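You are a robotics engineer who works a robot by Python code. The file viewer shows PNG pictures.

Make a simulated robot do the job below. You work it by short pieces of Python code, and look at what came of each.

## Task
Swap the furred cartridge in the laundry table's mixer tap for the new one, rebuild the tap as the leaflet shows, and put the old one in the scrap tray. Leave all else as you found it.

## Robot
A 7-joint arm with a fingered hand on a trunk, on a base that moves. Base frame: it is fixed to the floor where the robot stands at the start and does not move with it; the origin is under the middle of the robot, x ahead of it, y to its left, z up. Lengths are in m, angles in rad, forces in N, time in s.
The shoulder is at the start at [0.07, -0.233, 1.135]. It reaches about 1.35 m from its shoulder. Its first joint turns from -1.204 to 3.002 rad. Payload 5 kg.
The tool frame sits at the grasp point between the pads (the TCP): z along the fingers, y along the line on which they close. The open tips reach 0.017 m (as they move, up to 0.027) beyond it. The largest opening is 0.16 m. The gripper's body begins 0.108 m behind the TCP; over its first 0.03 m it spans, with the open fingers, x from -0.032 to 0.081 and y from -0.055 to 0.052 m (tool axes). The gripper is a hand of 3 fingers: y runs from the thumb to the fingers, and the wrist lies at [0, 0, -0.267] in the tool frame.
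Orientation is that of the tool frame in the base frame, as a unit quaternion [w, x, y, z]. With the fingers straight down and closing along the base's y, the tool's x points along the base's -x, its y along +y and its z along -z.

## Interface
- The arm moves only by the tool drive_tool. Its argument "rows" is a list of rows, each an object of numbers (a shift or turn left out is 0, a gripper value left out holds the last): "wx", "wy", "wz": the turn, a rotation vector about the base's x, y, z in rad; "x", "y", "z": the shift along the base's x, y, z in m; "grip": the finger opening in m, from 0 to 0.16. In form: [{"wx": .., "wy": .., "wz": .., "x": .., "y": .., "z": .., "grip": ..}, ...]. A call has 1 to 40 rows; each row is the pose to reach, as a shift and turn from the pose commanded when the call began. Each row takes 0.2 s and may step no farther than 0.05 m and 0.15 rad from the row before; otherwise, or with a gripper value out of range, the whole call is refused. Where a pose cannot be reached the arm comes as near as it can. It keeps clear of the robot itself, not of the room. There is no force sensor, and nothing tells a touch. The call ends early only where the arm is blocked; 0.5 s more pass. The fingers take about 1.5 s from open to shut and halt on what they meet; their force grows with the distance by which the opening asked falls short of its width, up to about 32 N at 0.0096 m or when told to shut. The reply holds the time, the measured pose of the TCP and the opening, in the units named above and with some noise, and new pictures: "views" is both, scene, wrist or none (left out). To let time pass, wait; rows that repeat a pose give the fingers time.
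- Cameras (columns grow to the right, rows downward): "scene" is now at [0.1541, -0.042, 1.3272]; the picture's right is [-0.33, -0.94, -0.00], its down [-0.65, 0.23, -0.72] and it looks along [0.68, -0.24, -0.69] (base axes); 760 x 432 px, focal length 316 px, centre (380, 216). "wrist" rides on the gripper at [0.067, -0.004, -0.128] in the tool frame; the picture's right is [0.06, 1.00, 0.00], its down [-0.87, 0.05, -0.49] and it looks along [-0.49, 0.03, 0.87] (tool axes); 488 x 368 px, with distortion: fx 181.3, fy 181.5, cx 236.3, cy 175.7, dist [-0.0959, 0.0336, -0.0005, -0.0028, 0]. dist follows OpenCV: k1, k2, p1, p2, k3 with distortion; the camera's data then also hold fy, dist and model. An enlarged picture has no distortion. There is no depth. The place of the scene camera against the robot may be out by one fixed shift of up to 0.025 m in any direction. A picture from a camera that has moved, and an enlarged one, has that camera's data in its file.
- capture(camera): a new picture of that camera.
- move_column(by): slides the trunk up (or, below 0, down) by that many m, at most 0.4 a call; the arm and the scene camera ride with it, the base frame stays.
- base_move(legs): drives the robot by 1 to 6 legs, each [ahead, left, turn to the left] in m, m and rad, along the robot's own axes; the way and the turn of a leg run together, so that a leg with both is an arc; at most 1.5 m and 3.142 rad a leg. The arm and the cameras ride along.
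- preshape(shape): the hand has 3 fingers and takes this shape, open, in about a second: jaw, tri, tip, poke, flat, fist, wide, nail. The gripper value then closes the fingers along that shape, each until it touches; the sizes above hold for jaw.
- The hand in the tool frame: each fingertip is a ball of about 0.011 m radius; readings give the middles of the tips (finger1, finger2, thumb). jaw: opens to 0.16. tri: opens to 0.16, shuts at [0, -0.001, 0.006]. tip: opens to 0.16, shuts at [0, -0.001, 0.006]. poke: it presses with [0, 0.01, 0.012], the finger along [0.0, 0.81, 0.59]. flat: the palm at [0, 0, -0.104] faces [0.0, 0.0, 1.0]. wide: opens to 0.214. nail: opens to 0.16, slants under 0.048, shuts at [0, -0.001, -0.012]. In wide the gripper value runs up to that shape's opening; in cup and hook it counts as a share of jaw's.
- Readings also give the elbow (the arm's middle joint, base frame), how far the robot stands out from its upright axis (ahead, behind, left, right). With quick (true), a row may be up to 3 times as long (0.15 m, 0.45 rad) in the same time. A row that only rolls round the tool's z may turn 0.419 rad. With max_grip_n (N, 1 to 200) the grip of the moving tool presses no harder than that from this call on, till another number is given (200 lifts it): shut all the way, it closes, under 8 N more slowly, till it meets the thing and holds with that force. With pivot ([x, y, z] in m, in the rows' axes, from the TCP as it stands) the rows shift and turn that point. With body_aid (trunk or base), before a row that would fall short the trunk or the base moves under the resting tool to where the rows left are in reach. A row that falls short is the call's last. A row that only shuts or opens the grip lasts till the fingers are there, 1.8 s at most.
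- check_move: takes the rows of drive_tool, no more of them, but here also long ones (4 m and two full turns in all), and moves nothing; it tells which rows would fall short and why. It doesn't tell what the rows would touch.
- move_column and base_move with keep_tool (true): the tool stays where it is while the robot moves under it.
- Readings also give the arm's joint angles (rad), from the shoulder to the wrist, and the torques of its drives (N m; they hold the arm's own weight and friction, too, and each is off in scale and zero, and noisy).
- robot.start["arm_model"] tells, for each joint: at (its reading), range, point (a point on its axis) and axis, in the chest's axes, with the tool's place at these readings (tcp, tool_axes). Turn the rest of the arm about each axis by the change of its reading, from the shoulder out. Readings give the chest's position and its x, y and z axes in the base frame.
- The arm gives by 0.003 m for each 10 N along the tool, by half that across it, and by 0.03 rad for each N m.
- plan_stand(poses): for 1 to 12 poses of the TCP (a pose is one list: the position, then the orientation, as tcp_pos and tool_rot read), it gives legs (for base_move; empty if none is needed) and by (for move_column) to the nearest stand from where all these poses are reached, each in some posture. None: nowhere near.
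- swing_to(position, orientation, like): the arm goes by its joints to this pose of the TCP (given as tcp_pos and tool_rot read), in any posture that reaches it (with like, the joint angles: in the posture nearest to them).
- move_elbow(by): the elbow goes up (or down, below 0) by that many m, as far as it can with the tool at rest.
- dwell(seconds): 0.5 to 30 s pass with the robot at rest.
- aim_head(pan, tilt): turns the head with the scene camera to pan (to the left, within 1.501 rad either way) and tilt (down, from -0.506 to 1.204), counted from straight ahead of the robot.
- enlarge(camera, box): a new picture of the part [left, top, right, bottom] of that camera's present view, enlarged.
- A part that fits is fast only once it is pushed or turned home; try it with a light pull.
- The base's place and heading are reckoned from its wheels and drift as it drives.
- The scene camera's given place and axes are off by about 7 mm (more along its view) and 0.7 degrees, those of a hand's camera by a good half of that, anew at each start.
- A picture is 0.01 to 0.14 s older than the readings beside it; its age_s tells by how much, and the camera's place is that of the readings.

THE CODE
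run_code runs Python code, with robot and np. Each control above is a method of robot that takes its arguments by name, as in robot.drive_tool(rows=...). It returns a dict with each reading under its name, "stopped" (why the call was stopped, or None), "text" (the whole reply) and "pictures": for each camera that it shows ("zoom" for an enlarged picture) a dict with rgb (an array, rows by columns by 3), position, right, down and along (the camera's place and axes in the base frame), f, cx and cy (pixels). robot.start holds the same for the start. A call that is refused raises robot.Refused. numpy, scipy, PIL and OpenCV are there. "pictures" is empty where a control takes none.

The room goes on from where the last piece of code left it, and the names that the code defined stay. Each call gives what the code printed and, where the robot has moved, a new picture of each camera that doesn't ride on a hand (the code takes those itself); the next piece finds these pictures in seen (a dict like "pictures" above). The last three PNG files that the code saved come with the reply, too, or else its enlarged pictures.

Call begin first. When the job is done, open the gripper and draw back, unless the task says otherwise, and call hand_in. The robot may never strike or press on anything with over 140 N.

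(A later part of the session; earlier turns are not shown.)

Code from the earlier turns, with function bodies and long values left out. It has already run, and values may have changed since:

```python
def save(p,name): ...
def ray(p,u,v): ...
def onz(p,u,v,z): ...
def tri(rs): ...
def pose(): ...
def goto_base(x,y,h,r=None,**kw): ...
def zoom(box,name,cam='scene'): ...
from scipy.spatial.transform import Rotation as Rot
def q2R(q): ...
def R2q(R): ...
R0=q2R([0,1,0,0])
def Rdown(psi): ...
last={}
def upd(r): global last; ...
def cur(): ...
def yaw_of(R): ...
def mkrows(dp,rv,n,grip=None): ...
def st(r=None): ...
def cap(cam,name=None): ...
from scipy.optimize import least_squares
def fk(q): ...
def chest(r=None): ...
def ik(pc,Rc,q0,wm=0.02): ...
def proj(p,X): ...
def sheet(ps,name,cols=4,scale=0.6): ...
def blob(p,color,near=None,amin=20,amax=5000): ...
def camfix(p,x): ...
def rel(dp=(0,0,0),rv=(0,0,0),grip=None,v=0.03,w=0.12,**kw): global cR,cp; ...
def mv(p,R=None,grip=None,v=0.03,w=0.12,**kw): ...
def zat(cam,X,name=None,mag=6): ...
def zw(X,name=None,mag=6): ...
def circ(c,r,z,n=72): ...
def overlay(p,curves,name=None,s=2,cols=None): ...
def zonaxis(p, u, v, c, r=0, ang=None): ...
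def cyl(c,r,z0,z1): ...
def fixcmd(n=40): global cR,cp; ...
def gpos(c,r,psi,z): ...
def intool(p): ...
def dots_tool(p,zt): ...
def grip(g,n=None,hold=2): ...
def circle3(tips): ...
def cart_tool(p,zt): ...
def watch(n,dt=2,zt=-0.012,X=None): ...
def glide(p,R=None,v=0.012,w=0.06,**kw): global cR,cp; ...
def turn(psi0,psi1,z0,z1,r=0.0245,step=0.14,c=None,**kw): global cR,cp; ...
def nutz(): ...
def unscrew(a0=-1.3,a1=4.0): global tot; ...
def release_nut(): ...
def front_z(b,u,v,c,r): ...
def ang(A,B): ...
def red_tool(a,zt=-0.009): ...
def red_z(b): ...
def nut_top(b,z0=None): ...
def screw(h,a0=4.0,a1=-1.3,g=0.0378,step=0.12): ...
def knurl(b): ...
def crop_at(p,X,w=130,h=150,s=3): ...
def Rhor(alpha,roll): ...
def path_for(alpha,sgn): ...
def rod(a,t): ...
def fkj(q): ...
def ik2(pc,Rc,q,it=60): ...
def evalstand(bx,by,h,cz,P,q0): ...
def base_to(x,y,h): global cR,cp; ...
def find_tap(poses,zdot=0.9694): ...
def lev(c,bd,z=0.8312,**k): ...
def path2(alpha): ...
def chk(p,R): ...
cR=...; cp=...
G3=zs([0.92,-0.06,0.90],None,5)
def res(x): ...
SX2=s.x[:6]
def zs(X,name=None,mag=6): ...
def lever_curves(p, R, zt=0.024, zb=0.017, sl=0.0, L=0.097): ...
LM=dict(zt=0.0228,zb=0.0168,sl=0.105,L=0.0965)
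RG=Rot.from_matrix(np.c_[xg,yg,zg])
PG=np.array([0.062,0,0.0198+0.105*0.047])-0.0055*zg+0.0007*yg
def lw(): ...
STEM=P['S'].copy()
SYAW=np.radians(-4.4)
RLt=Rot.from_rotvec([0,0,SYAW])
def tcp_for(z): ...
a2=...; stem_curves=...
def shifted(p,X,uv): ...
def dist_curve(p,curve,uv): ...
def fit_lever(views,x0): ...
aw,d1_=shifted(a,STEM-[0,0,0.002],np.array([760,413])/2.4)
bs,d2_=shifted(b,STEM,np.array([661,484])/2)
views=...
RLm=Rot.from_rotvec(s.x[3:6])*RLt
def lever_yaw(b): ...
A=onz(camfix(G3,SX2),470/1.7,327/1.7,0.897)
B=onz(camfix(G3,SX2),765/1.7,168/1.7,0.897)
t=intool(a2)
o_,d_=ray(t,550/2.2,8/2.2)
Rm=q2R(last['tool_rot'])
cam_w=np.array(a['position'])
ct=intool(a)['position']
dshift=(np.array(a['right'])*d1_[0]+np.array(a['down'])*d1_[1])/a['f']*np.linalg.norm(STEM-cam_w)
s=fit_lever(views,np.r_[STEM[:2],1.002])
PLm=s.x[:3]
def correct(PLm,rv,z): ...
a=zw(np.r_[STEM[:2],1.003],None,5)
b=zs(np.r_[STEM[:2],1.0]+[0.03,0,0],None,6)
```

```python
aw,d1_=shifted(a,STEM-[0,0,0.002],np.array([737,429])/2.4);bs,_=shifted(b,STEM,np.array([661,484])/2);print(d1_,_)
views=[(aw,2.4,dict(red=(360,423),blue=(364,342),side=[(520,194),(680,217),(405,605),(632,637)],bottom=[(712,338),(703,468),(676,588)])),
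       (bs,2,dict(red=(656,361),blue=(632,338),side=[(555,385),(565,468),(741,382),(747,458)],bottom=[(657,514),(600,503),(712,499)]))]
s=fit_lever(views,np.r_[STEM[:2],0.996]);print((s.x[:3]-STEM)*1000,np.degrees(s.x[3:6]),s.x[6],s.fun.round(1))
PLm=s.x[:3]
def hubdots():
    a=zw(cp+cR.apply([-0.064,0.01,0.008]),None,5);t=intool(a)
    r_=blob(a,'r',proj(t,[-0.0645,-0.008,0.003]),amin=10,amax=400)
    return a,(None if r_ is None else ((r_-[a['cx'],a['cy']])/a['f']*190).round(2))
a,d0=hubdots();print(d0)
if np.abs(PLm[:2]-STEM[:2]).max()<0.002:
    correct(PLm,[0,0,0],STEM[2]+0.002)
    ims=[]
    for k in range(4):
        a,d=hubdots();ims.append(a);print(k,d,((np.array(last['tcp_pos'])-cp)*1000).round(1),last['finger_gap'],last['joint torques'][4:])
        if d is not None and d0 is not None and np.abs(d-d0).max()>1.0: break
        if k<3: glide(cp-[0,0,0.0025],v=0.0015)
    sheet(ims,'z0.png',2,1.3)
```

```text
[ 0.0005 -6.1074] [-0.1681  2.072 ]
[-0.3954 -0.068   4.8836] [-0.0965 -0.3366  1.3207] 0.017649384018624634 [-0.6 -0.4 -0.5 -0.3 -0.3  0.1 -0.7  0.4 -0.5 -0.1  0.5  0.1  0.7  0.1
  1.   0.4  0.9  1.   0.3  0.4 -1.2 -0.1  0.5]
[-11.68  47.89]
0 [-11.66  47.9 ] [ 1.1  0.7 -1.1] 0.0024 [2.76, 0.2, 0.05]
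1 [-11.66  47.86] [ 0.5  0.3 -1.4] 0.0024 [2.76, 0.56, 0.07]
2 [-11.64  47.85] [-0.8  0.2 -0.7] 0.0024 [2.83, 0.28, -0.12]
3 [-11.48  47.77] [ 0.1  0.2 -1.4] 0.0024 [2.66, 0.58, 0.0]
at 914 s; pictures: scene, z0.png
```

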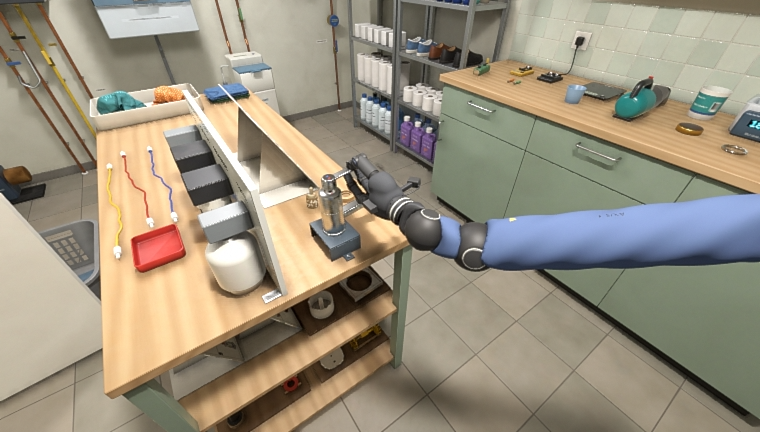

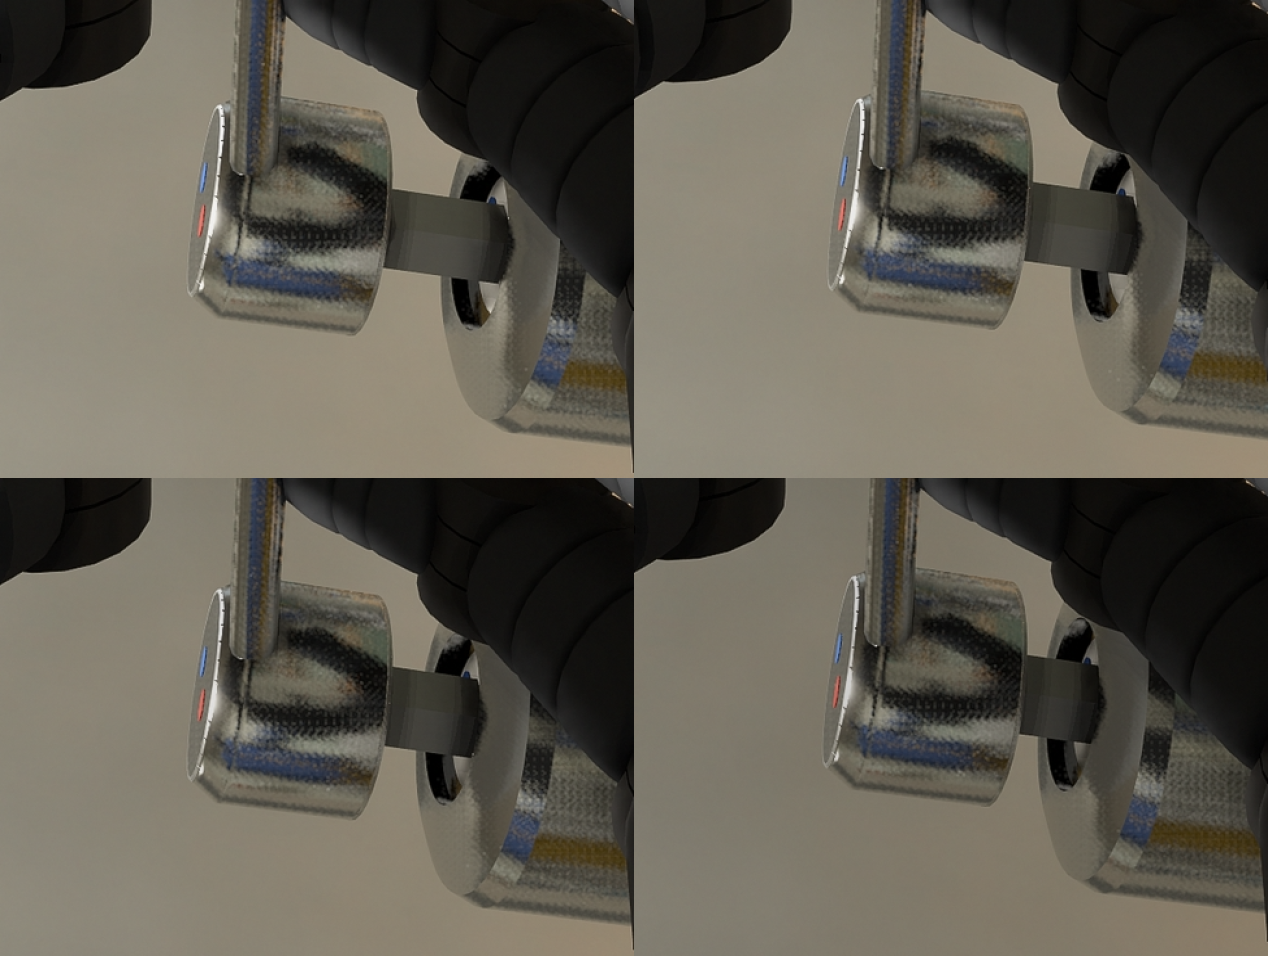

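```python
ims=[]
for k in range(4):
    glide(cp-[0,0,0.0026],v=0.0015)
    a,d=hubdots();ims.append(a);print(k,d,((np.array(last['tcp_pos'])-cp)*1000).round(1),last['finger_gap'],last['joint torques'][4:])
    if d is not None and np.abs(d-d0).max()>1.3: break
sheet(ims,'z0.png',2,1.3)
b=zs(np.r_[STEM[:2],1.0]+[0.03,0,0],None,6);overlay(b,lever_curves(np.r_[STEM[:2],0.975],RLt,**LM)[:3],'z1.png',1.7)
```

```text
0 [-11.66  47.73] [ 0.   0.7 -1.5] 0.0024 [2.79, 0.33, 0.18]
1 [-11.64  48.02] [ 0.1 -0.2 -0.2] 0.0027 [3.05, 0.36, 0.03]
2 [-12.1   48.13] [1.7 0.1 0.6] 0.0027 [2.72, 0.51, -0.08]
3 [-12.85  48.  ] [ 0.5 -0.   0.3] 0.0027 [2.51, 0.17, -0.03]
at 917 s; pictures: scene, z0.png, z1.png
```

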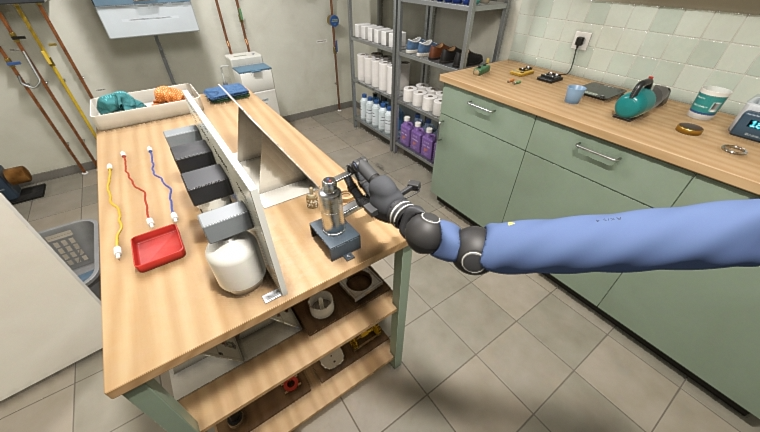

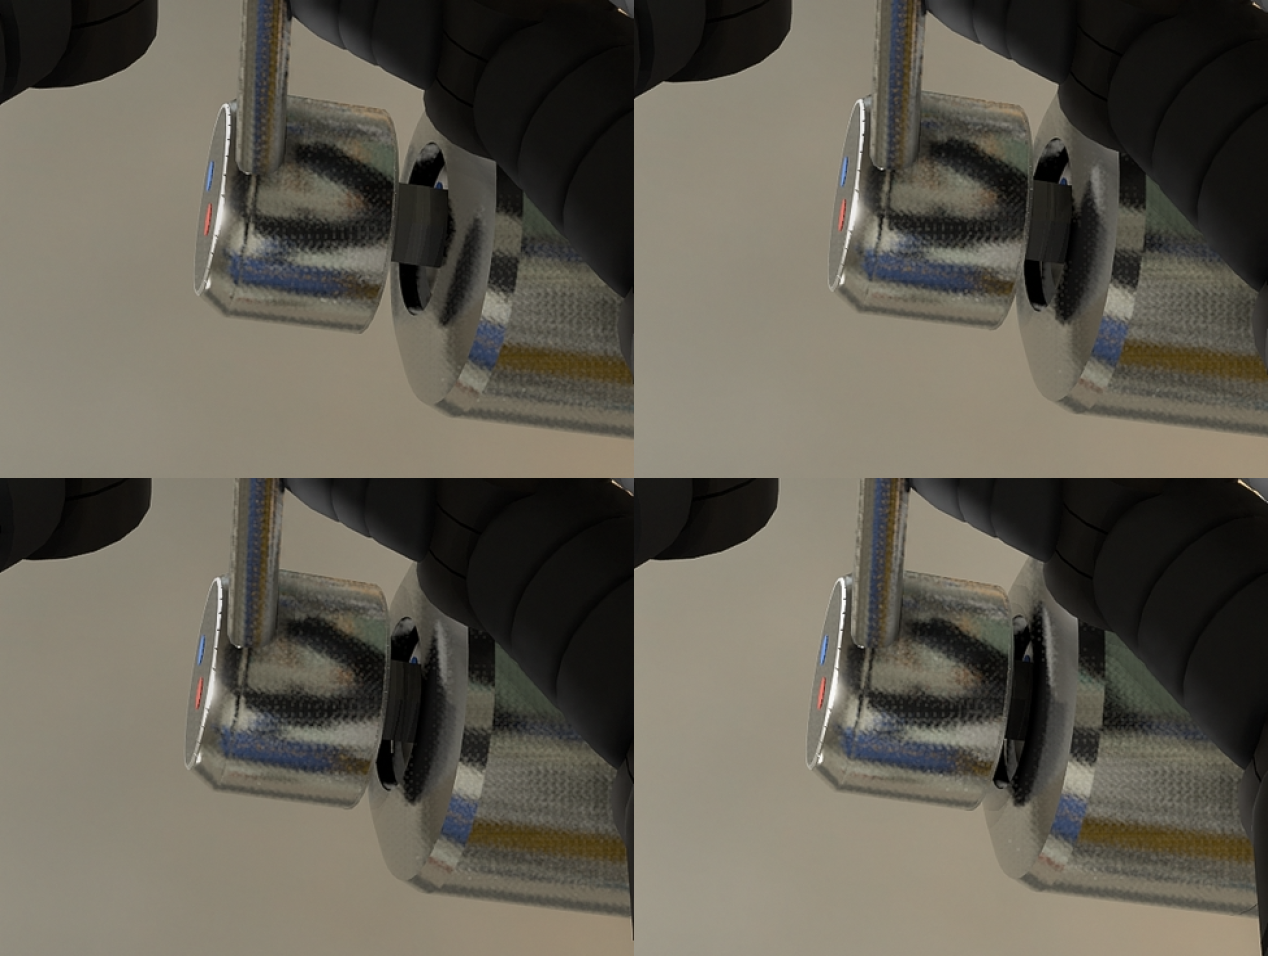

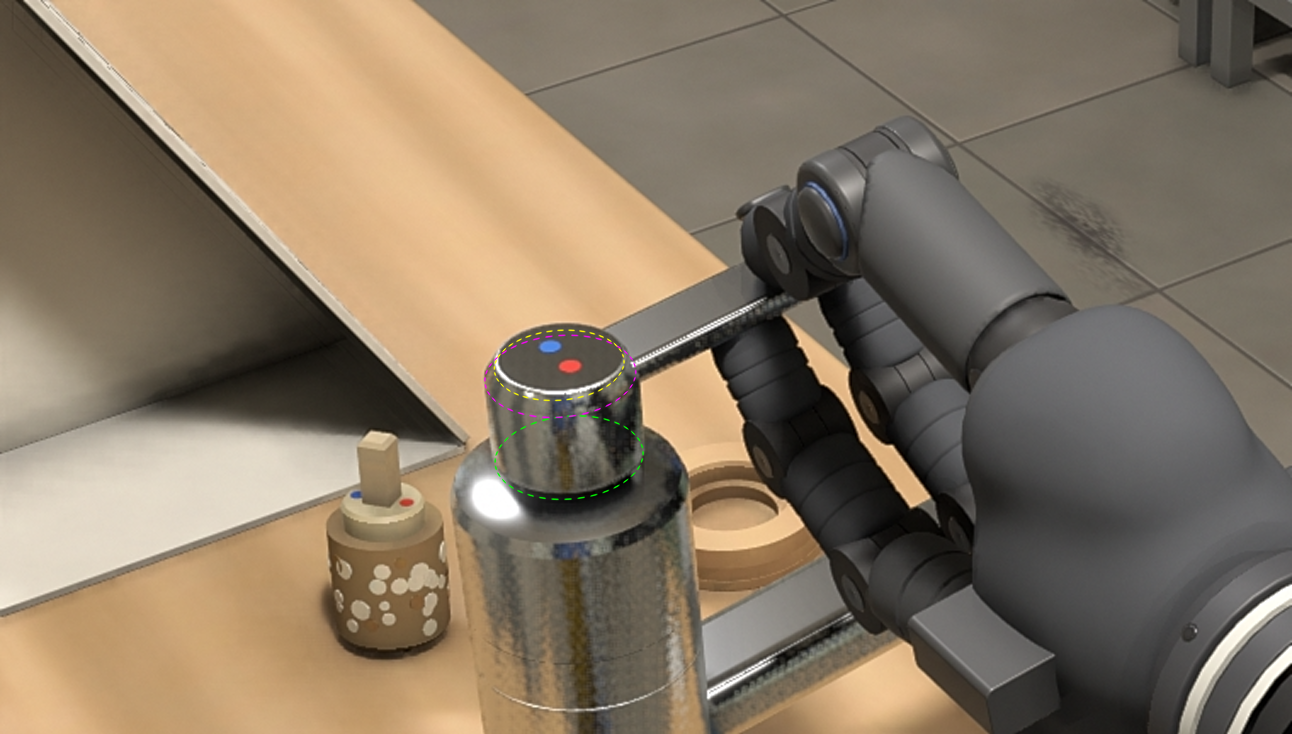

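```python
glide(cp+[0,0,0.001],v=0.0015)
grip(0.012,200,2);grip(0.035,200,1)
glide(cp-0.05*cR.apply([0,0,1]),v=0.008)
a=zw(np.r_[STEM[:2],0.985],None,4);overlay(a,[],'z0.png',1.5)
def lev_z(b):
    near=proj(b,np.r_[STEM[:2],1.001])
    r_=blob(b,'r',near,amin=20,amax=400);b_=blob(b,'b',near,amin=20,amax=400)
    X=zonaxis(b,*(r_+b_)/2,STEM[:2]);return X,ang(onz(b,*r_,X[2]),onz(b,*b_,X[2]))
b=zs(np.r_[STEM[:2],1.0]+[0.03,0,0],None,6);print(lev_z(b));overlay(b,lever_curves(np.r_[STEM[:2],0.975],RLt,**LM)[:3],'z1.png',1.5)
glide(cp+[-0.02,0,0.07],v=0.015)
for pitch in (60,75,90):
    Rp=Rot.from_rotvec([0,0,SYAW])*Rot.from_rotvec([np.radians(90-pitch),0,0])*R0
    print(pitch,Rp.apply([0,0,1]));chk(np.r_[STEM[:2],1.06],Rp);chk(np.r_[STEM[:2],1.01],Rp)
st()
```

```text
(array([ 0.8547, -0.0079,  1.0003]), np.float64(-4.213031062294164))
60 [ 0.0384  0.4985 -0.866 ]
every row is in reach
every row is in reach
75 [ 0.0199  0.2581 -0.9659]
every row is in reach
every row is in reach
90 [ 0.  0. -1.]
every row is in reach
every row is in reach
t 924.4 p [0.8926, -0.0696, 1.0758] yaw -4.1 z [ 0.0753  0.9969 -0.0215] gap 0.033 
  q [1.613, 0.384, -1.932, 2.168, 0.443, -0.785, -1.925] tq [61.79, 0.37, 20.22, 0.55, 2.39, 0.3, 0.05] 
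  tips [[0.0156, 0.0276, 0.0069], [-0.0159, 0.0282, 0.0076], [0.0003, -0.0296, 0.0055]] elbow [1.1816, -0.7198, 1.2071]
at 924 s; pictures: scene, z0.png, z1.png
```

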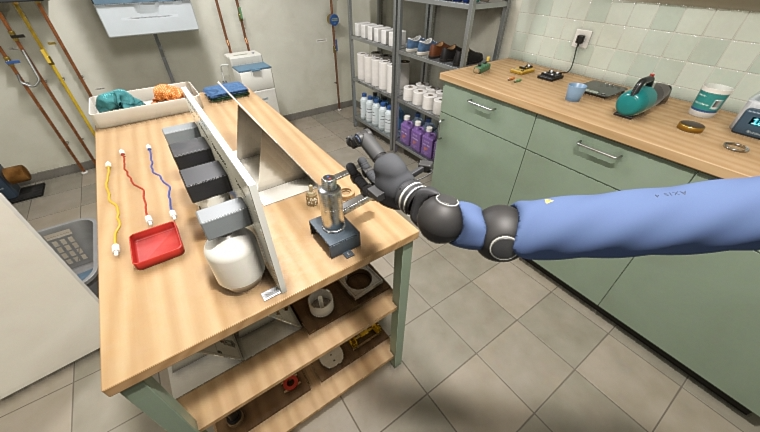

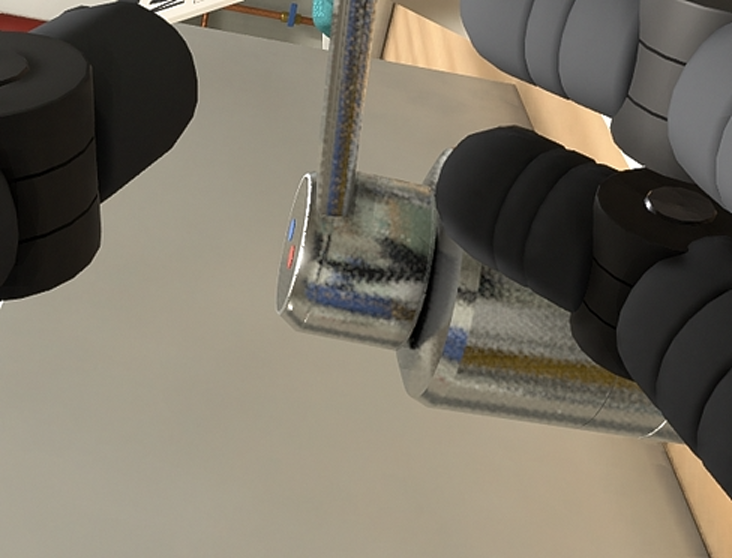

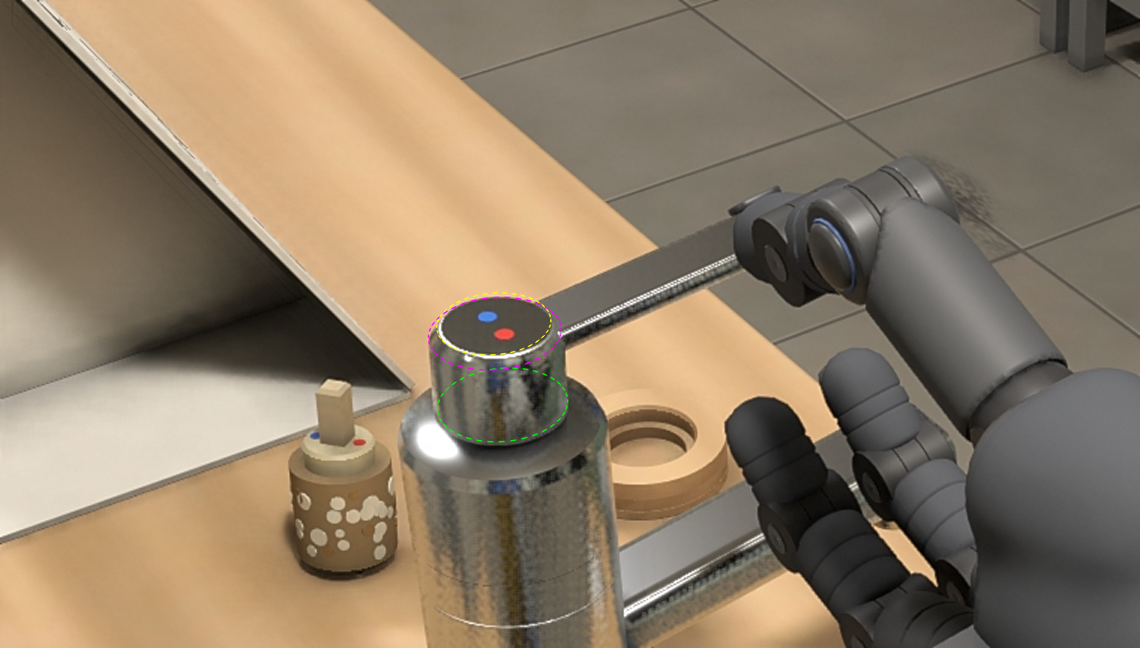

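```python
Rp=Rot.from_rotvec([0,0,SYAW])*R0
glide([0.87,-0.04,1.10],Rot.from_rotvec([0,0,SYAW])*Rot.from_rotvec([0.8,0,0])*R0,v=0.015,w=0.08)
glide(np.r_[STEM[:2],1.06],Rp,v=0.015,w=0.08);upd(robot.dwell(seconds=0.5));st()
a=zw(np.r_[STEM[:2],1.0],None,5)
r_=blob(a,'r');b_=blob(a,'b',r_);A=onz(a,*r_,1.0005);B=onz(a,*b_,1.0005);LC=(A+B)/2;print(LC,ang(A,B),np.linalg.norm(A-B))
tip=np.array(last['fingertips'][0])
tgt=np.r_[(LC[:2]+STEM[:2])/2,1.0005+0.0105]-Rp.apply(tip)
glide(tgt+[0,0,0.012],Rp,v=0.01);glide(tgt+[0,0,0.002],v=0.003)
tq0=np.array(last['joint torques'])
for k in range(5):
    glide(cp-[0,0,0.002],v=0.0015)
    dz=(last['tcp_pos'][2]-cp[2])*1000
    print(k,round(dz,1),np.array(last['joint torques'])-tq0,last['fingertips'][0])
    if dz>4.5: break
b=zs(np.r_[STEM[:2],1.0],None,6);overlay(b,[],'z1.png',1.5)
glide(cp+[0,0,0.012],v=0.003);glide(cp+[0,0,0.05],v=0.012)
b=zs(np.r_[STEM[:2],1.0]+[0.03,0,0],None,6);print(lev_z(b));overlay(b,[],'z2.png',1.5)
```

```text
t 932.3 p [0.8552, -0.0083, 1.0591] yaw -4.0 z [ 0.0001  0.004  -1.    ] gap 0.0331 
  q [2.164, -0.293, -1.897, 1.271, -1.246, 0.681, -0.948] tq [62.19, 21.02, 13.02, -17.51, -0.13, 0.01, 0.16] 
  tips [[0.0156, 0.0276, 0.0069], [-0.0159, 0.0282, 0.0076], [0.0003, -0.0296, 0.0055]] elbow [0.9124, -0.4486, 1.4785]
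[ 0.8561 -0.0063  1.0005] -4.477027897632155 0.00997521895023167
0 0.3 [-4.02  0.15 -3.29 -1.57 -0.07 -0.29 -0.03] [0.0151, 0.0272, 0.0066]
1 0.8 [-6.27 -1.01 -4.96 -1.37  0.03 -0.61 -0.07] [0.0151, 0.0272, 0.0066]
2 4.3 [-8.75 -2.45 -6.41  1.11  0.21 -0.47 -0.05] [0.0146, 0.0266, 0.0053]
ATTN None meas-cmd [0.0007 0.0013 0.006 ] []
3 6.0 [-11.45  -3.24  -7.67   2.45   0.12  -0.45  -0.18] [0.0145, 0.0281, 0.0055]
(array([ 0.8547, -0.0079,  1.0002]), np.float64(-4.401487354044875))
at 943 s; pictures: scene, z1.png, z2.png
```

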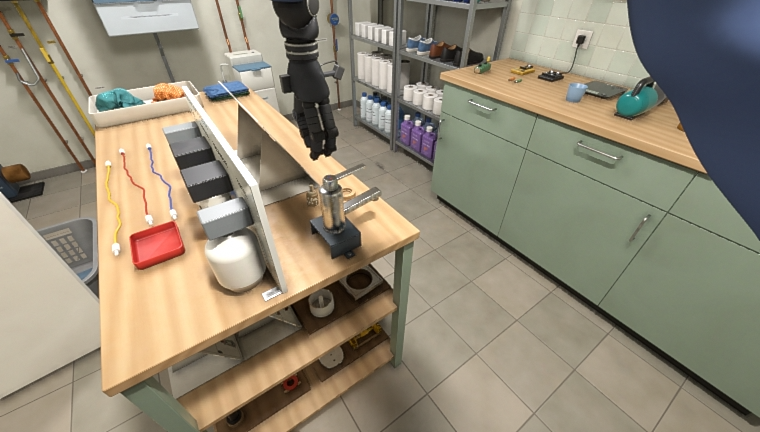

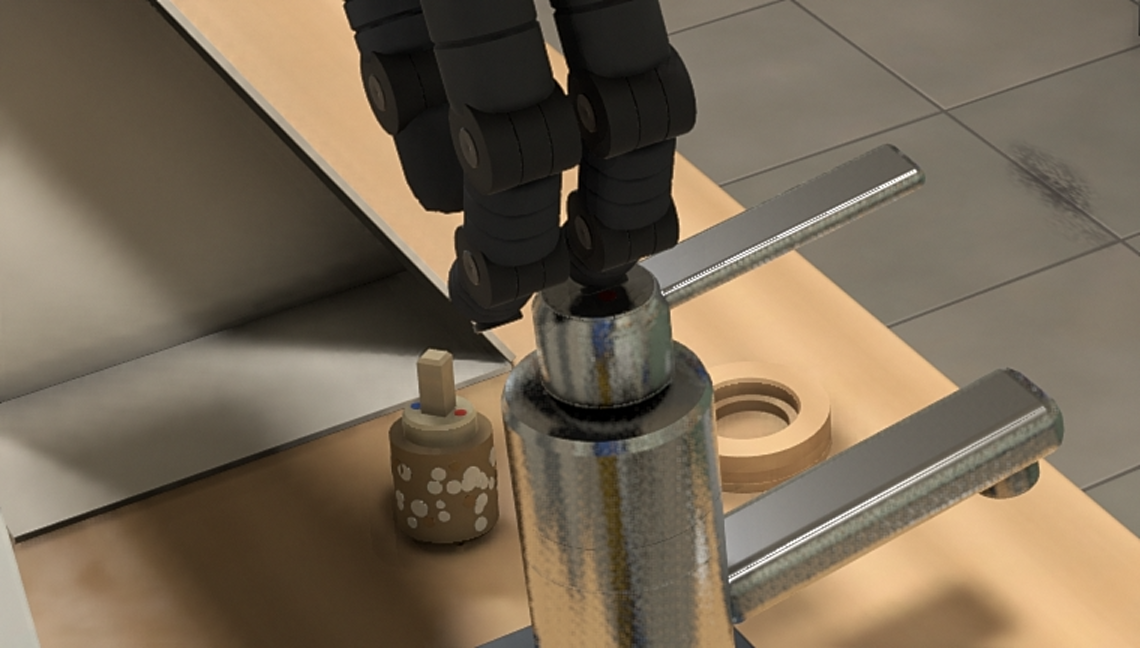

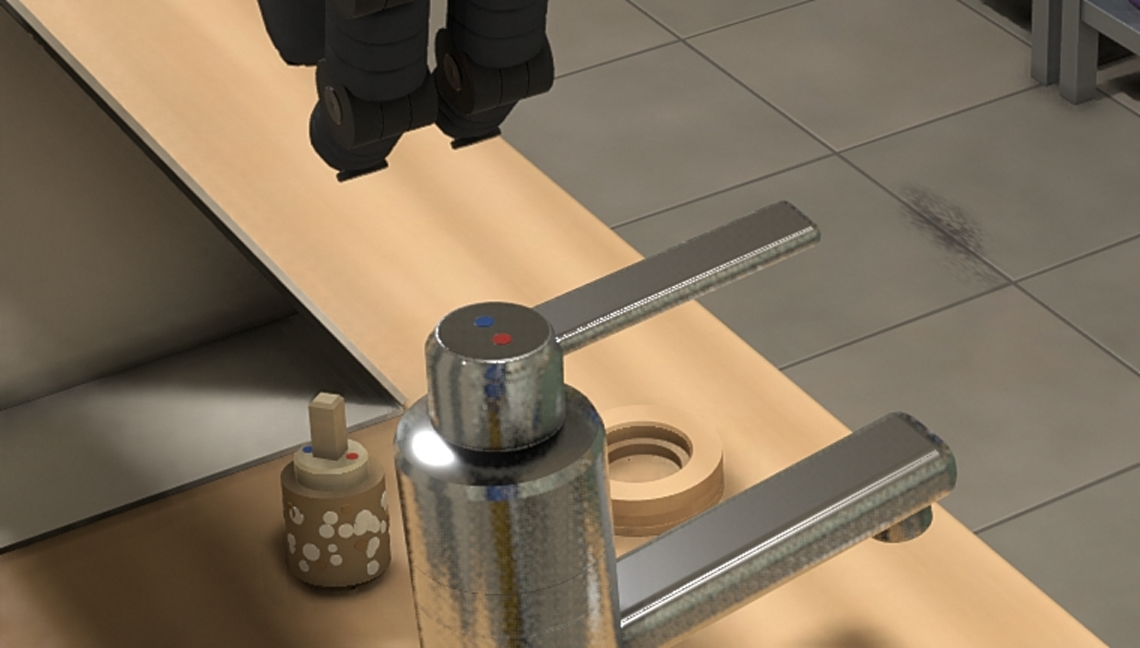

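```python
glide([0.845,-0.012,1.10],Rp,v=0.015);rel(grip=0.06);upd(robot.dwell(seconds=1.0))
a=zw([0.90,-0.01,0.97],None,2.2);overlay(a,[],'z0.png',2);TOP=a
b=zs([0.42,0.22,0.81],None,4.5);overlay(b,[],'z1.png',1.5);TR=b
b=zs([0.88,0.17,0.83],None,6);overlay(b,[],'z2.png',1.2)
print(last['joint angles'])
```

```text
[2.239, -0.3, -1.909, 1.262, -1.236, 0.764, -0.946]
at 946 s; pictures: scene, z0.png, z1.png, z2.png
```

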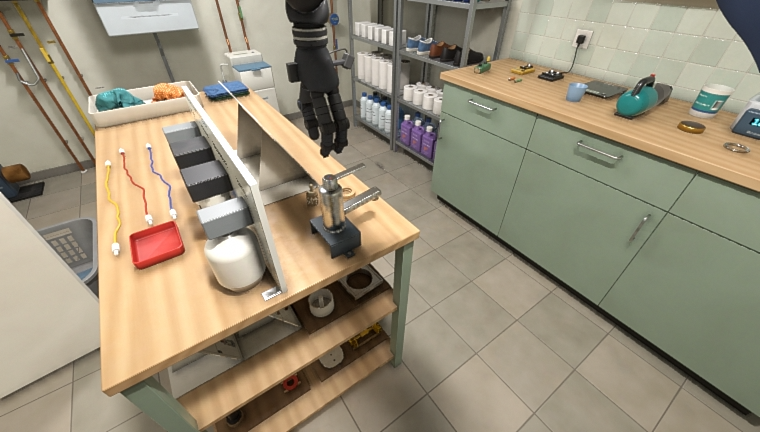

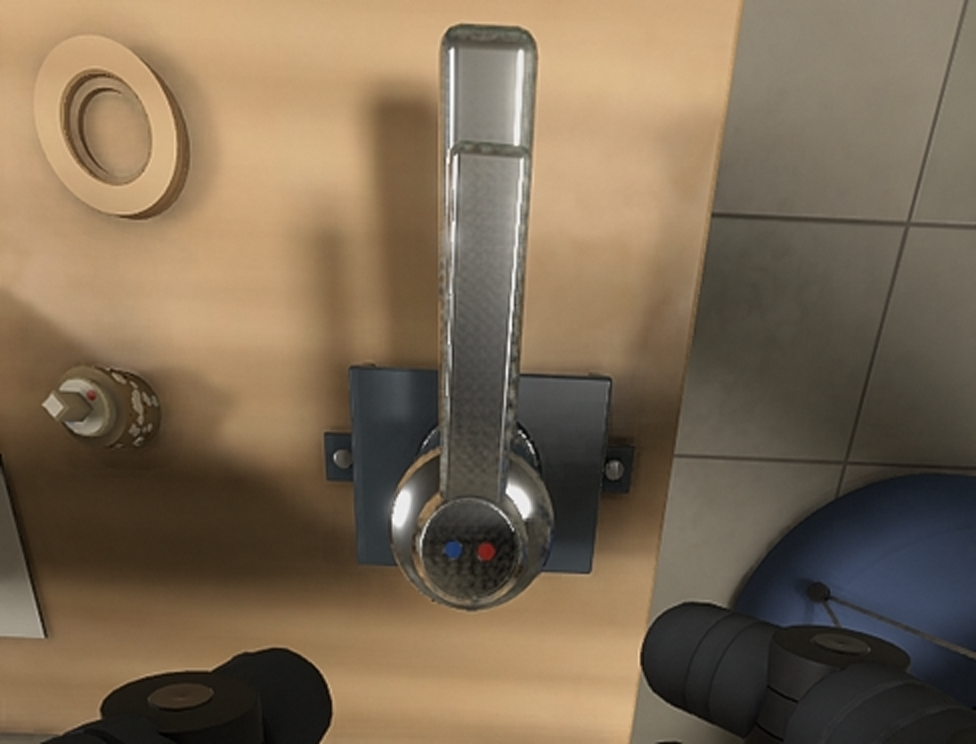

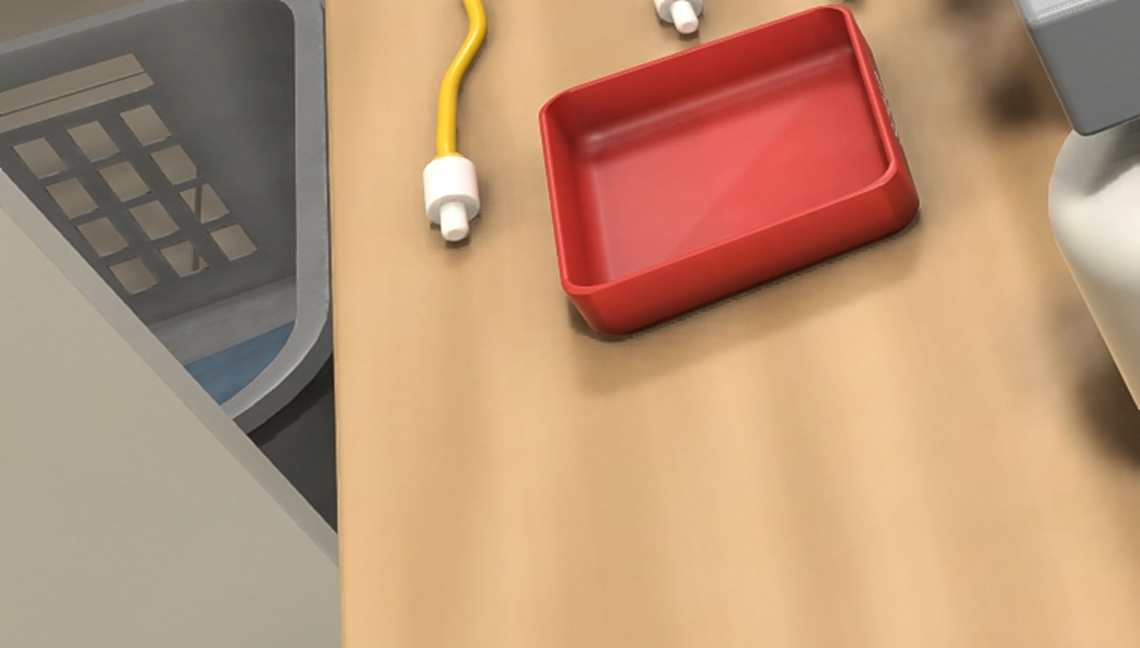

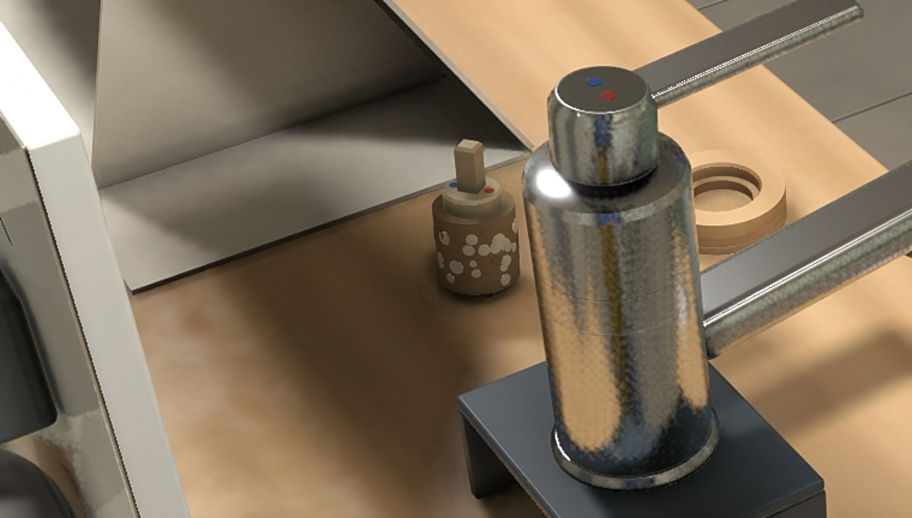

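```python
print('old cart',onz(TOP,90/2,405/2,0.84),onz(TOP,58/2,404/2,0.867),'tray',onz(TR,722/1.5,150/1.5,0.828),[onz(TR,u/1.5,v/1.5,0.828) for u,v in ((541,105),(845,6),(893,180),(568,292))])
print('lever tip',onz(TOP,490/2,145/2,1.005),'spout tip',onz(TOP,489/2,28/2,0.905),'screws',ang(onz(TOP,614/2,468/2,0.8065),onz(TOP,342/2,459/2,0.8065)))
OC=np.array([0.882,0.172]);TRAY=onz(TR,722/1.5,150/1.5,0.828)[:2]
qn=np.array(last['joint angles']);out=[]
Pth=[(np.r_[OC,1.05],Rdown(0.65)),(np.r_[OC,0.825],Rdown(0.65))]
Pt2=[(np.r_[TRAY,1.2],Rdown(0.65)),(np.r_[TRAY,0.83],Rdown(0.65))]
for nm,PP,xs in (('cart',Pth,(0.35,0.5,0.65)),('tray',Pt2,(0.0,0.15,0.3,0.45))):
    out=[]
    for bx in xs:
      for h in (0.55,0.85,1.15,1.45):
        for cz in (1.1,1.25,1.4):
            o=evalstand(bx,-0.50,h,cz,PP,qn)
            if o: out.append((o[0],bx,h,cz,o[1],o[2]))
    out.sort(key=lambda f:-f[0]);print(nm)
    for f in out[:7]: print(np.round(f[:4],2),f[4][0].round(2),f[4][1].round(2),f[5][1].round(2))
```

```text
old cart [0.8888 0.1767 0.84  ] [0.891  0.1775 0.867 ] tray [0.4668 0.2352 0.828 ] [array([0.416 , 0.3053, 0.828 ]), array([0.5223, 0.2999, 0.828 ]), array([0.5143, 0.1788, 0.828 ]), array([0.4105, 0.1873, 0.828 ])]
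lever tip [ 0.952  -0.0134  1.005 ] spout tip [ 0.9994 -0.0135  0.905 ] screws -2.5243785337394655
cart
[0.3  0.5  0.85 1.25] [ 2.1   0.05 -2.02  1.55 -1.16  0.54 -1.45] [ 1.75  0.05 -2.    1.51 -1.16  0.21 -1.48] [ 1.08 -0.18  1.34]
[0.3  0.65 1.15 1.4 ] [ 1.89  0.23 -2.    1.79 -1.16  0.24 -1.1 ] [ 1.51  0.22 -1.96  1.62 -1.16 -0.07 -1.25] [ 1.19 -0.06  1.36]
[0.3  0.65 1.15 1.25] [ 2.13  0.23 -2.    1.79 -1.16  0.47 -1.1 ] [ 1.77  0.23 -2.    1.75 -1.16  0.13 -1.13] [ 1.19 -0.07  1.35]
[0.3  0.65 0.85 1.1 ] [ 2.35 -0.1  -1.94  1.52 -1.14  0.79 -1.28] [ 2.01 -0.1  -1.94  1.61 -1.13  0.42 -1.21] [ 1.13 -0.16  1.33]
[0.3  0.5  0.85 1.4 ] [ 1.87  0.05 -2.    1.54 -1.16  0.32 -1.45] [ 1.5   0.04 -1.96  1.36 -1.17  0.02 -1.6 ] [ 1.08 -0.17  1.35]
[0.29 0.5  0.85 1.1 ] [ 2.31  0.01 -2.06  1.46 -1.18  0.79 -1.52] [ 1.99  0.05 -2.01  1.56 -1.16  0.43 -1.44] [ 1.05 -0.21  1.32]
[0.28 0.65 0.85 1.25] [ 2.13 -0.1  -1.93  1.61 -1.13  0.54 -1.21] [ 1.76 -0.12 -1.96  1.56 -1.16  0.2  -1.26] [ 1.15 -0.12  1.34]
tray
[0.3  0.45 1.45 1.4 ] [ 2.12  0.2  -2.01  1.72 -1.17  0.48 -0.84] [ 1.52  0.2  -1.96  1.55 -1.16 -0.04 -0.98] [0.83 0.08 1.36]
[0.3  0.3  1.15 1.4 ] [ 2.11  0.07 -2.    1.61 -1.16  0.52 -1.11] [ 1.51  0.06 -1.96  1.43 -1.17 -0.   -1.26] [ 0.76 -0.02  1.36]
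[0.28 0.3  1.15 1.25] [ 2.32  0.05 -2.04  1.52 -1.18  0.77 -1.19] [ 1.77  0.07 -1.99  1.57 -1.16  0.2  -1.14] [ 0.77 -0.03  1.35]
[0.27 0.15 0.85 1.4 ] [ 2.09 -0.11 -2.01  1.38 -1.16  0.6  -1.44] [ 1.49 -0.12 -1.95  1.19 -1.19  0.07 -1.61] [ 0.65 -0.12  1.34]
[0.27 0.45 1.45 1.25] [ 2.33  0.17 -2.04  1.64 -1.2   0.73 -0.92] [ 1.77  0.2  -2.    1.69 -1.16  0.16 -0.87] [0.83 0.07 1.35]
[0.27 0.   0.85 1.4 ] [ 2.05 -0.01 -2.1   1.26 -1.2   0.62 -1.68] [ 1.49 -0.01 -1.97  1.07 -1.18  0.13 -1.83] [ 0.55 -0.15  1.35]
[0.27 0.15 1.15 1.4 ] [ 2.1   0.25 -2.07  1.6  -1.2   0.5  -1.33] [ 1.51  0.25 -1.95  1.43 -1.17  0.   -1.46] [ 0.71 -0.07  1.36]
at 946 s; pictures: none, as the robot has not moved
```

```python
upd(robot.move_column(by=0.1));cp,cR=cur()
print(last['tcp_pos'],last['chest position'])
glide([0.80,-0.15,1.20],Rdown(0.2),v=0.02)
r=base_to(0.50,-0.51,0.85);st()
upd(robot.aim_head(pan=0.25,tilt=0.8))
OC=np.array([0.887,0.175])
if chk(np.r_[OC-[0,0.03],1.12],Rdown(0.65)):
    glide(np.r_[OC-[0,0.03],1.12],Rdown(0.65),v=0.02,w=0.08);upd(robot.dwell(seconds=0.5));st()
    a=zw(np.r_[OC,0.84],None,2.5);overlay(a,[],'z0.png',2);O1=a
```

```text
[0.8458, -0.0116, 1.1987] [0.4561, -0.6756, 1.2926]
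base [0.4974, -0.5058, 0.863] None [0.66, 0.28, 0.364, 0.309]
t 953.9 p [0.6583, 0.1052, 1.202] yaw 29.9 z [-0.0019 -0.0005 -1.    ] gap 0.0584 
  q [2.278, -0.08, -1.775, 1.717, -1.187, 0.654, -0.946] tq [53.18, 16.27, 14.78, -16.6, 0.04, 0.05, 0.03] 
  tips [[0.0147, 0.0397, 0.0072], [-0.0154, 0.0402, 0.0067], [0.0003, -0.0418, 0.0043]] elbow [0.9374, -0.227, 1.6492]
every row is in reach
t 959.8 p [0.8891, 0.1438, 1.1199] yaw 37.0 z [ 0.0038  0.0013 -1.    ] gap 0.0584 
  q [2.182, 0.077, -2.046, 1.62, -1.121, 0.579, -1.395] tq [67.13, 8.36, 14.52, -15.33, -0.16, -0.05, 0.04] 
  tips [[0.0147, 0.0397, 0.0072], [-0.0154, 0.0402, 0.0067], [0.0003, -0.0418, 0.0043]] elbow [1.0334, -0.257, 1.6024]
at 960 s; pictures: scene, z0.png
```

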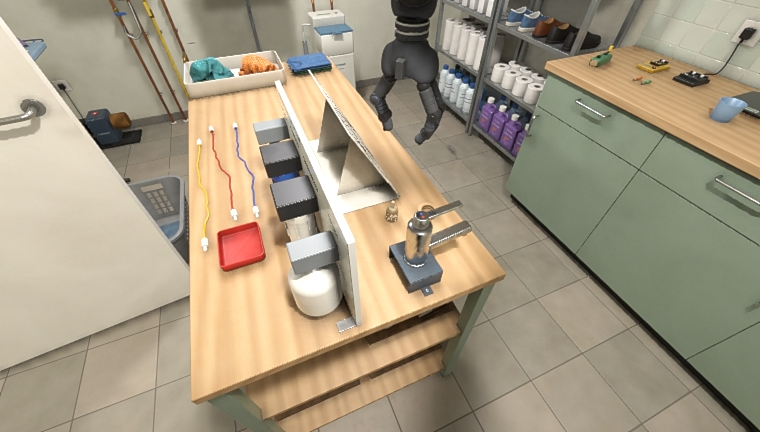

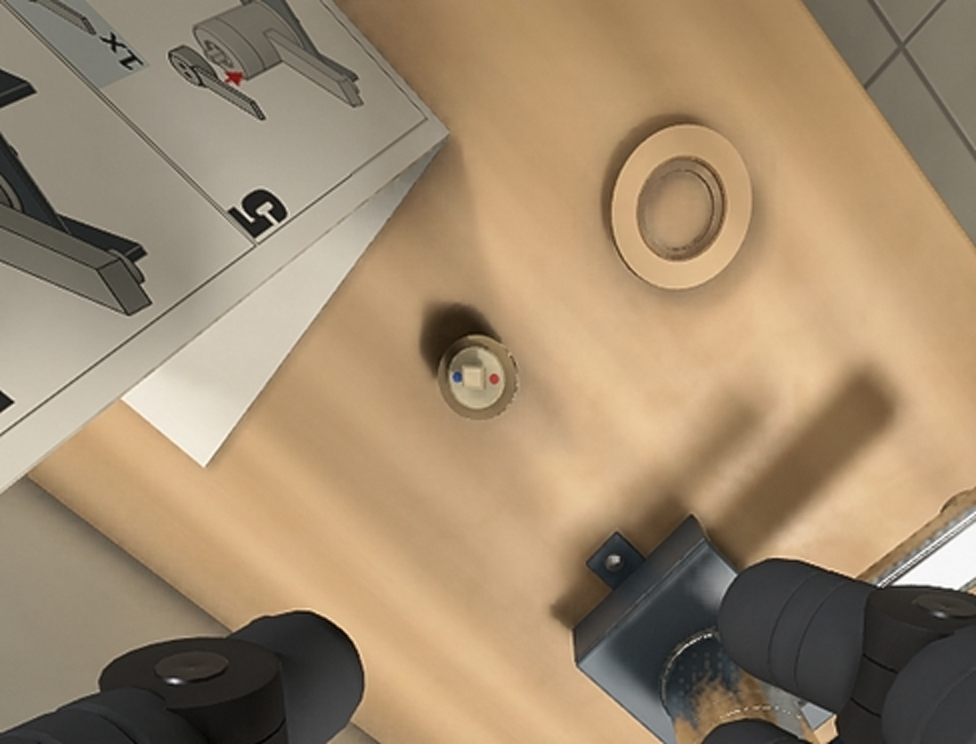

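```python
D=onz(O1,475.5/2,378/2,0.845);print(D,'leaflet corner',onz(O1,447/2,135/2,0.803),onz(O1,206/2,465/2,0.803))
OPS=0.65;fx=np.array([np.cos(OPS),np.sin(OPS)])
OC=D[:2]-0.0025*fx
rel(grip=0.05)
glide(gpos(OC,0.0175,OPS,1.0),Rdown(OPS),v=0.015);glide(gpos(OC,0.0175,OPS,0.89),v=0.012);upd(robot.dwell(seconds=0.5));st()
a=zw(np.r_[OC,0.84],None,4);overlay(a,[circ(OC+0.0025*fx,0.0123,0.845)],'z0.png',1.7)
r_=blob(a,'r',amax=3000);b_=blob(a,'b',r_,amin=60,amax=3000);print(r_,b_)
X,e=tri([ray(a,*(r_+b_)/2),ray(O1,475.5/2,378/2)]);print(X,e,onz(a,*(r_+b_)/2,0.845))
```

```text
[0.8861 0.1809 0.845 ] leaflet corner [0.9485 0.2493 0.803 ] [0.7598 0.2597 0.803 ]
t 968.0 p [0.8826, 0.1804, 0.8903] yaw 37.0 z [ 0.0038  0.0013 -1.    ] gap 0.0496 
  q [1.904, -0.021, -2.171, 1.522, -0.979, 0.353, -1.375] tq [71.61, 6.12, 14.05, -10.49, -0.25, -0.08, -0.09] 
  tips [[0.015, 0.0345, 0.0056], [-0.0144, 0.0348, 0.0058], [0.0001, -0.0371, 0.0049]] elbow [1.0379, -0.1707, 1.4566]
[272.2108 182.5735] [209.2443 179.8607]
[0.8858 0.181  0.8441] [0.00015554130652506372, 0.0001555413065253389] [0.886  0.1813 0.845 ]
at 968 s; pictures: scene, z0.png
```

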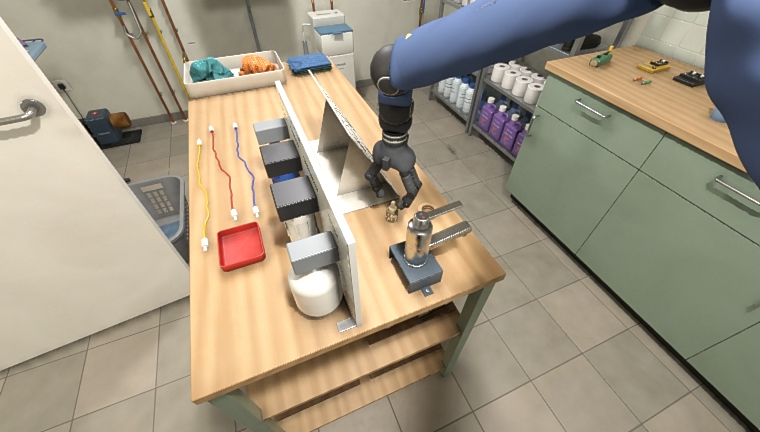

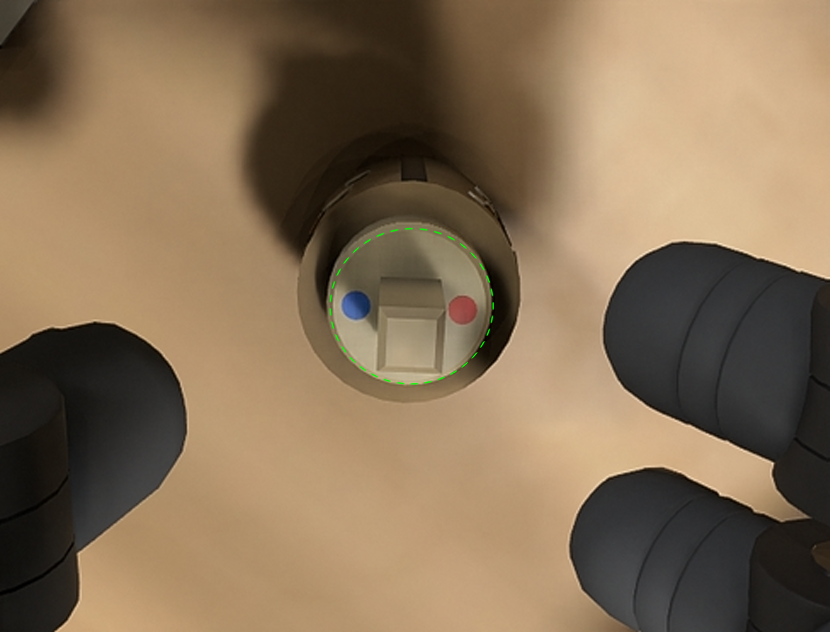

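```python
glide(gpos(OC,0.0175,OPS,0.8295),v=0.008)
grip(0.035,200,1);grip(0.024,200,2);st()
ims=[zw(cp,None,3)]
glide(cp+[0,0,0.004],v=0.002);ims.append(zw(cp,None,3));upd(robot.dwell(seconds=3));ims.append(zw(cp,None,3));print(last['finger_gap'])
for a in ims: print(red_tool(a,-0.015))
if last['finger_gap']>0.025:
    glide(cp+[0,-0.01,0.10],v=0.008);glide(cp+[0,-0.04,0.26],v=0.012);ims.append(zw(cp,None,3));print(red_tool(ims[-1],-0.015));st()
sheet(ims,'z0.png',2,1.1)
```

```text
t 973.1 p [0.8836, 0.1811, 0.829] yaw 37.0 z [ 0.0038  0.0013 -1.    ] gap 0.0263 
  q [1.827, -0.037, -2.204, 1.485, -0.949, 0.298, -1.388] tq [73.39, 5.78, 15.02, -10.1, -0.01, 0.0, 0.01] 
  tips [[0.0148, 0.0229, 0.0058], [-0.0149, 0.0233, 0.006], [0.0006, -0.0243, 0.0051]] elbow [1.0371, -0.157, 1.4116]
0.0273
[ 0.477  10.4159]
[ 0.5057 10.6136]
[ 0.2143 10.1769]
[ 0.1978 10.1508]
t 987.9 p [0.8845, 0.1301, 1.193] yaw 37.0 z [ 0.0038  0.0013 -1.    ] gap 0.0273 
  q [2.272, 0.093, -2.019, 1.618, -1.166, 0.672, -1.419] tq [63.6, 9.45, 15.27, -18.32, -0.21, -0.1, 0.01] 
  tips [[0.0148, 0.0229, 0.0058], [-0.0149, 0.0233, 0.006], [-0.0004, -0.0253, 0.0041]] elbow [1.0213, -0.2847, 1.6421]
at 988 s; pictures: scene, z0.png
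```

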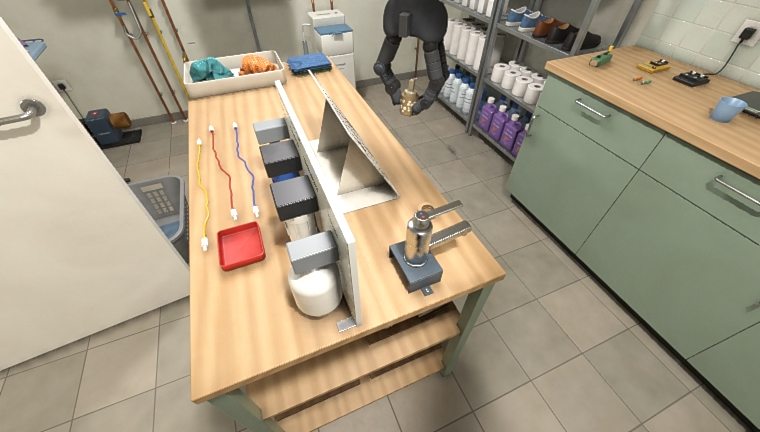

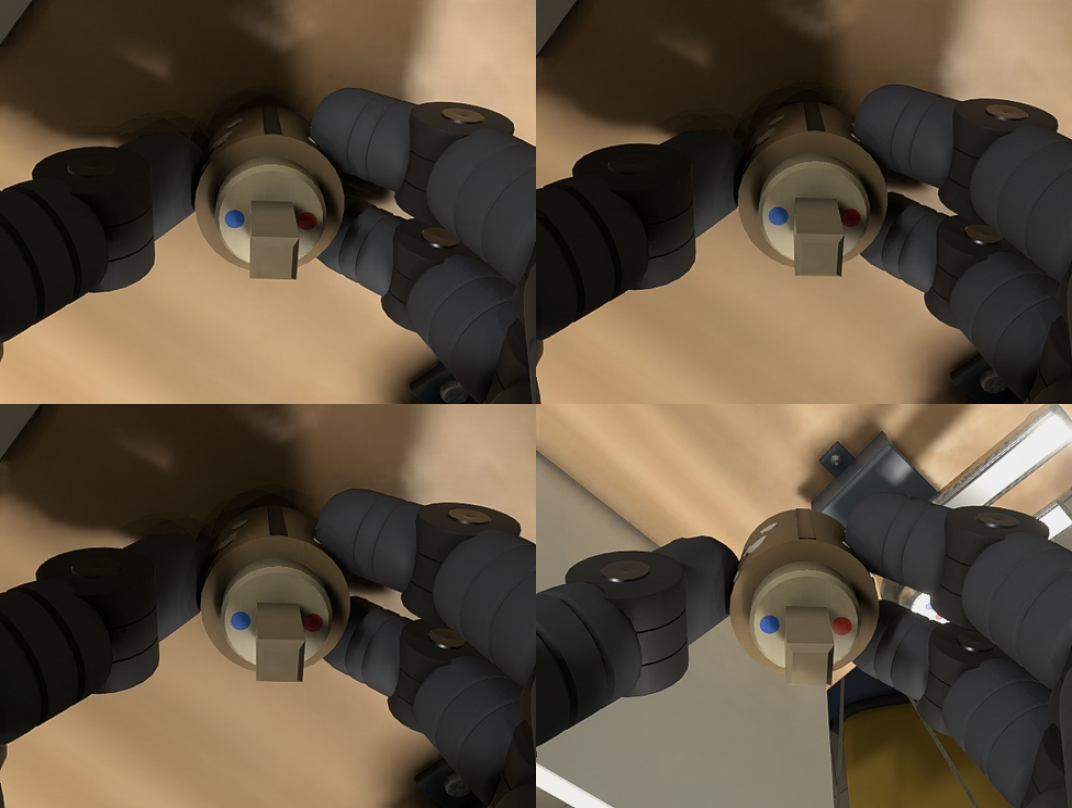

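```python
upd(robot.move_column(by=0.04));cp,cR=cur()
r=base_to(0.497,-0.506,1.08);print(last['finger_gap'])
r=base_to(0.497,-0.506,1.30);print(last['finger_gap'])
r=base_to(0.40,-0.506,1.30);st()
upd(robot.aim_head(pan=0.15,tilt=0.75))
a=zw([0.467,0.235,0.82],None,2);overlay(a,[],'z0.png',2);T1=a
b=zs([0.50,0.2,0.88],None,3);overlay(b,[],'z1.png',1.6);T2=b
```

```text
base [0.5, -0.5054, 1.082] None [0.826, 0.28, 0.28, 0.335]
0.0262
base [0.493, -0.5063, 1.3] None [0.826, 0.28, 0.28, 0.335]
0.025
base [0.4016, -0.5102, 1.3] None [0.825, 0.28, 0.28, 0.332]
t 994.5 p [0.4769, 0.2332, 1.2328] yaw 62.2 z [ 0.0024  0.0038 -1.    ] gap 0.0256 
  q [2.279, 0.089, -2.025, 1.62, -1.159, 0.677, -1.415] tq [62.51, 12.08, 13.04, -18.31, 0.02, -0.13, -0.1] 
  tips [[0.0157, 0.0224, 0.0058], [-0.0142, 0.0245, 0.0064], [0.001, -0.0258, 0.0043]] elbow [0.7785, -0.0844, 1.6867]
at 996 s; pictures: scene, z0.png, z1.png
```

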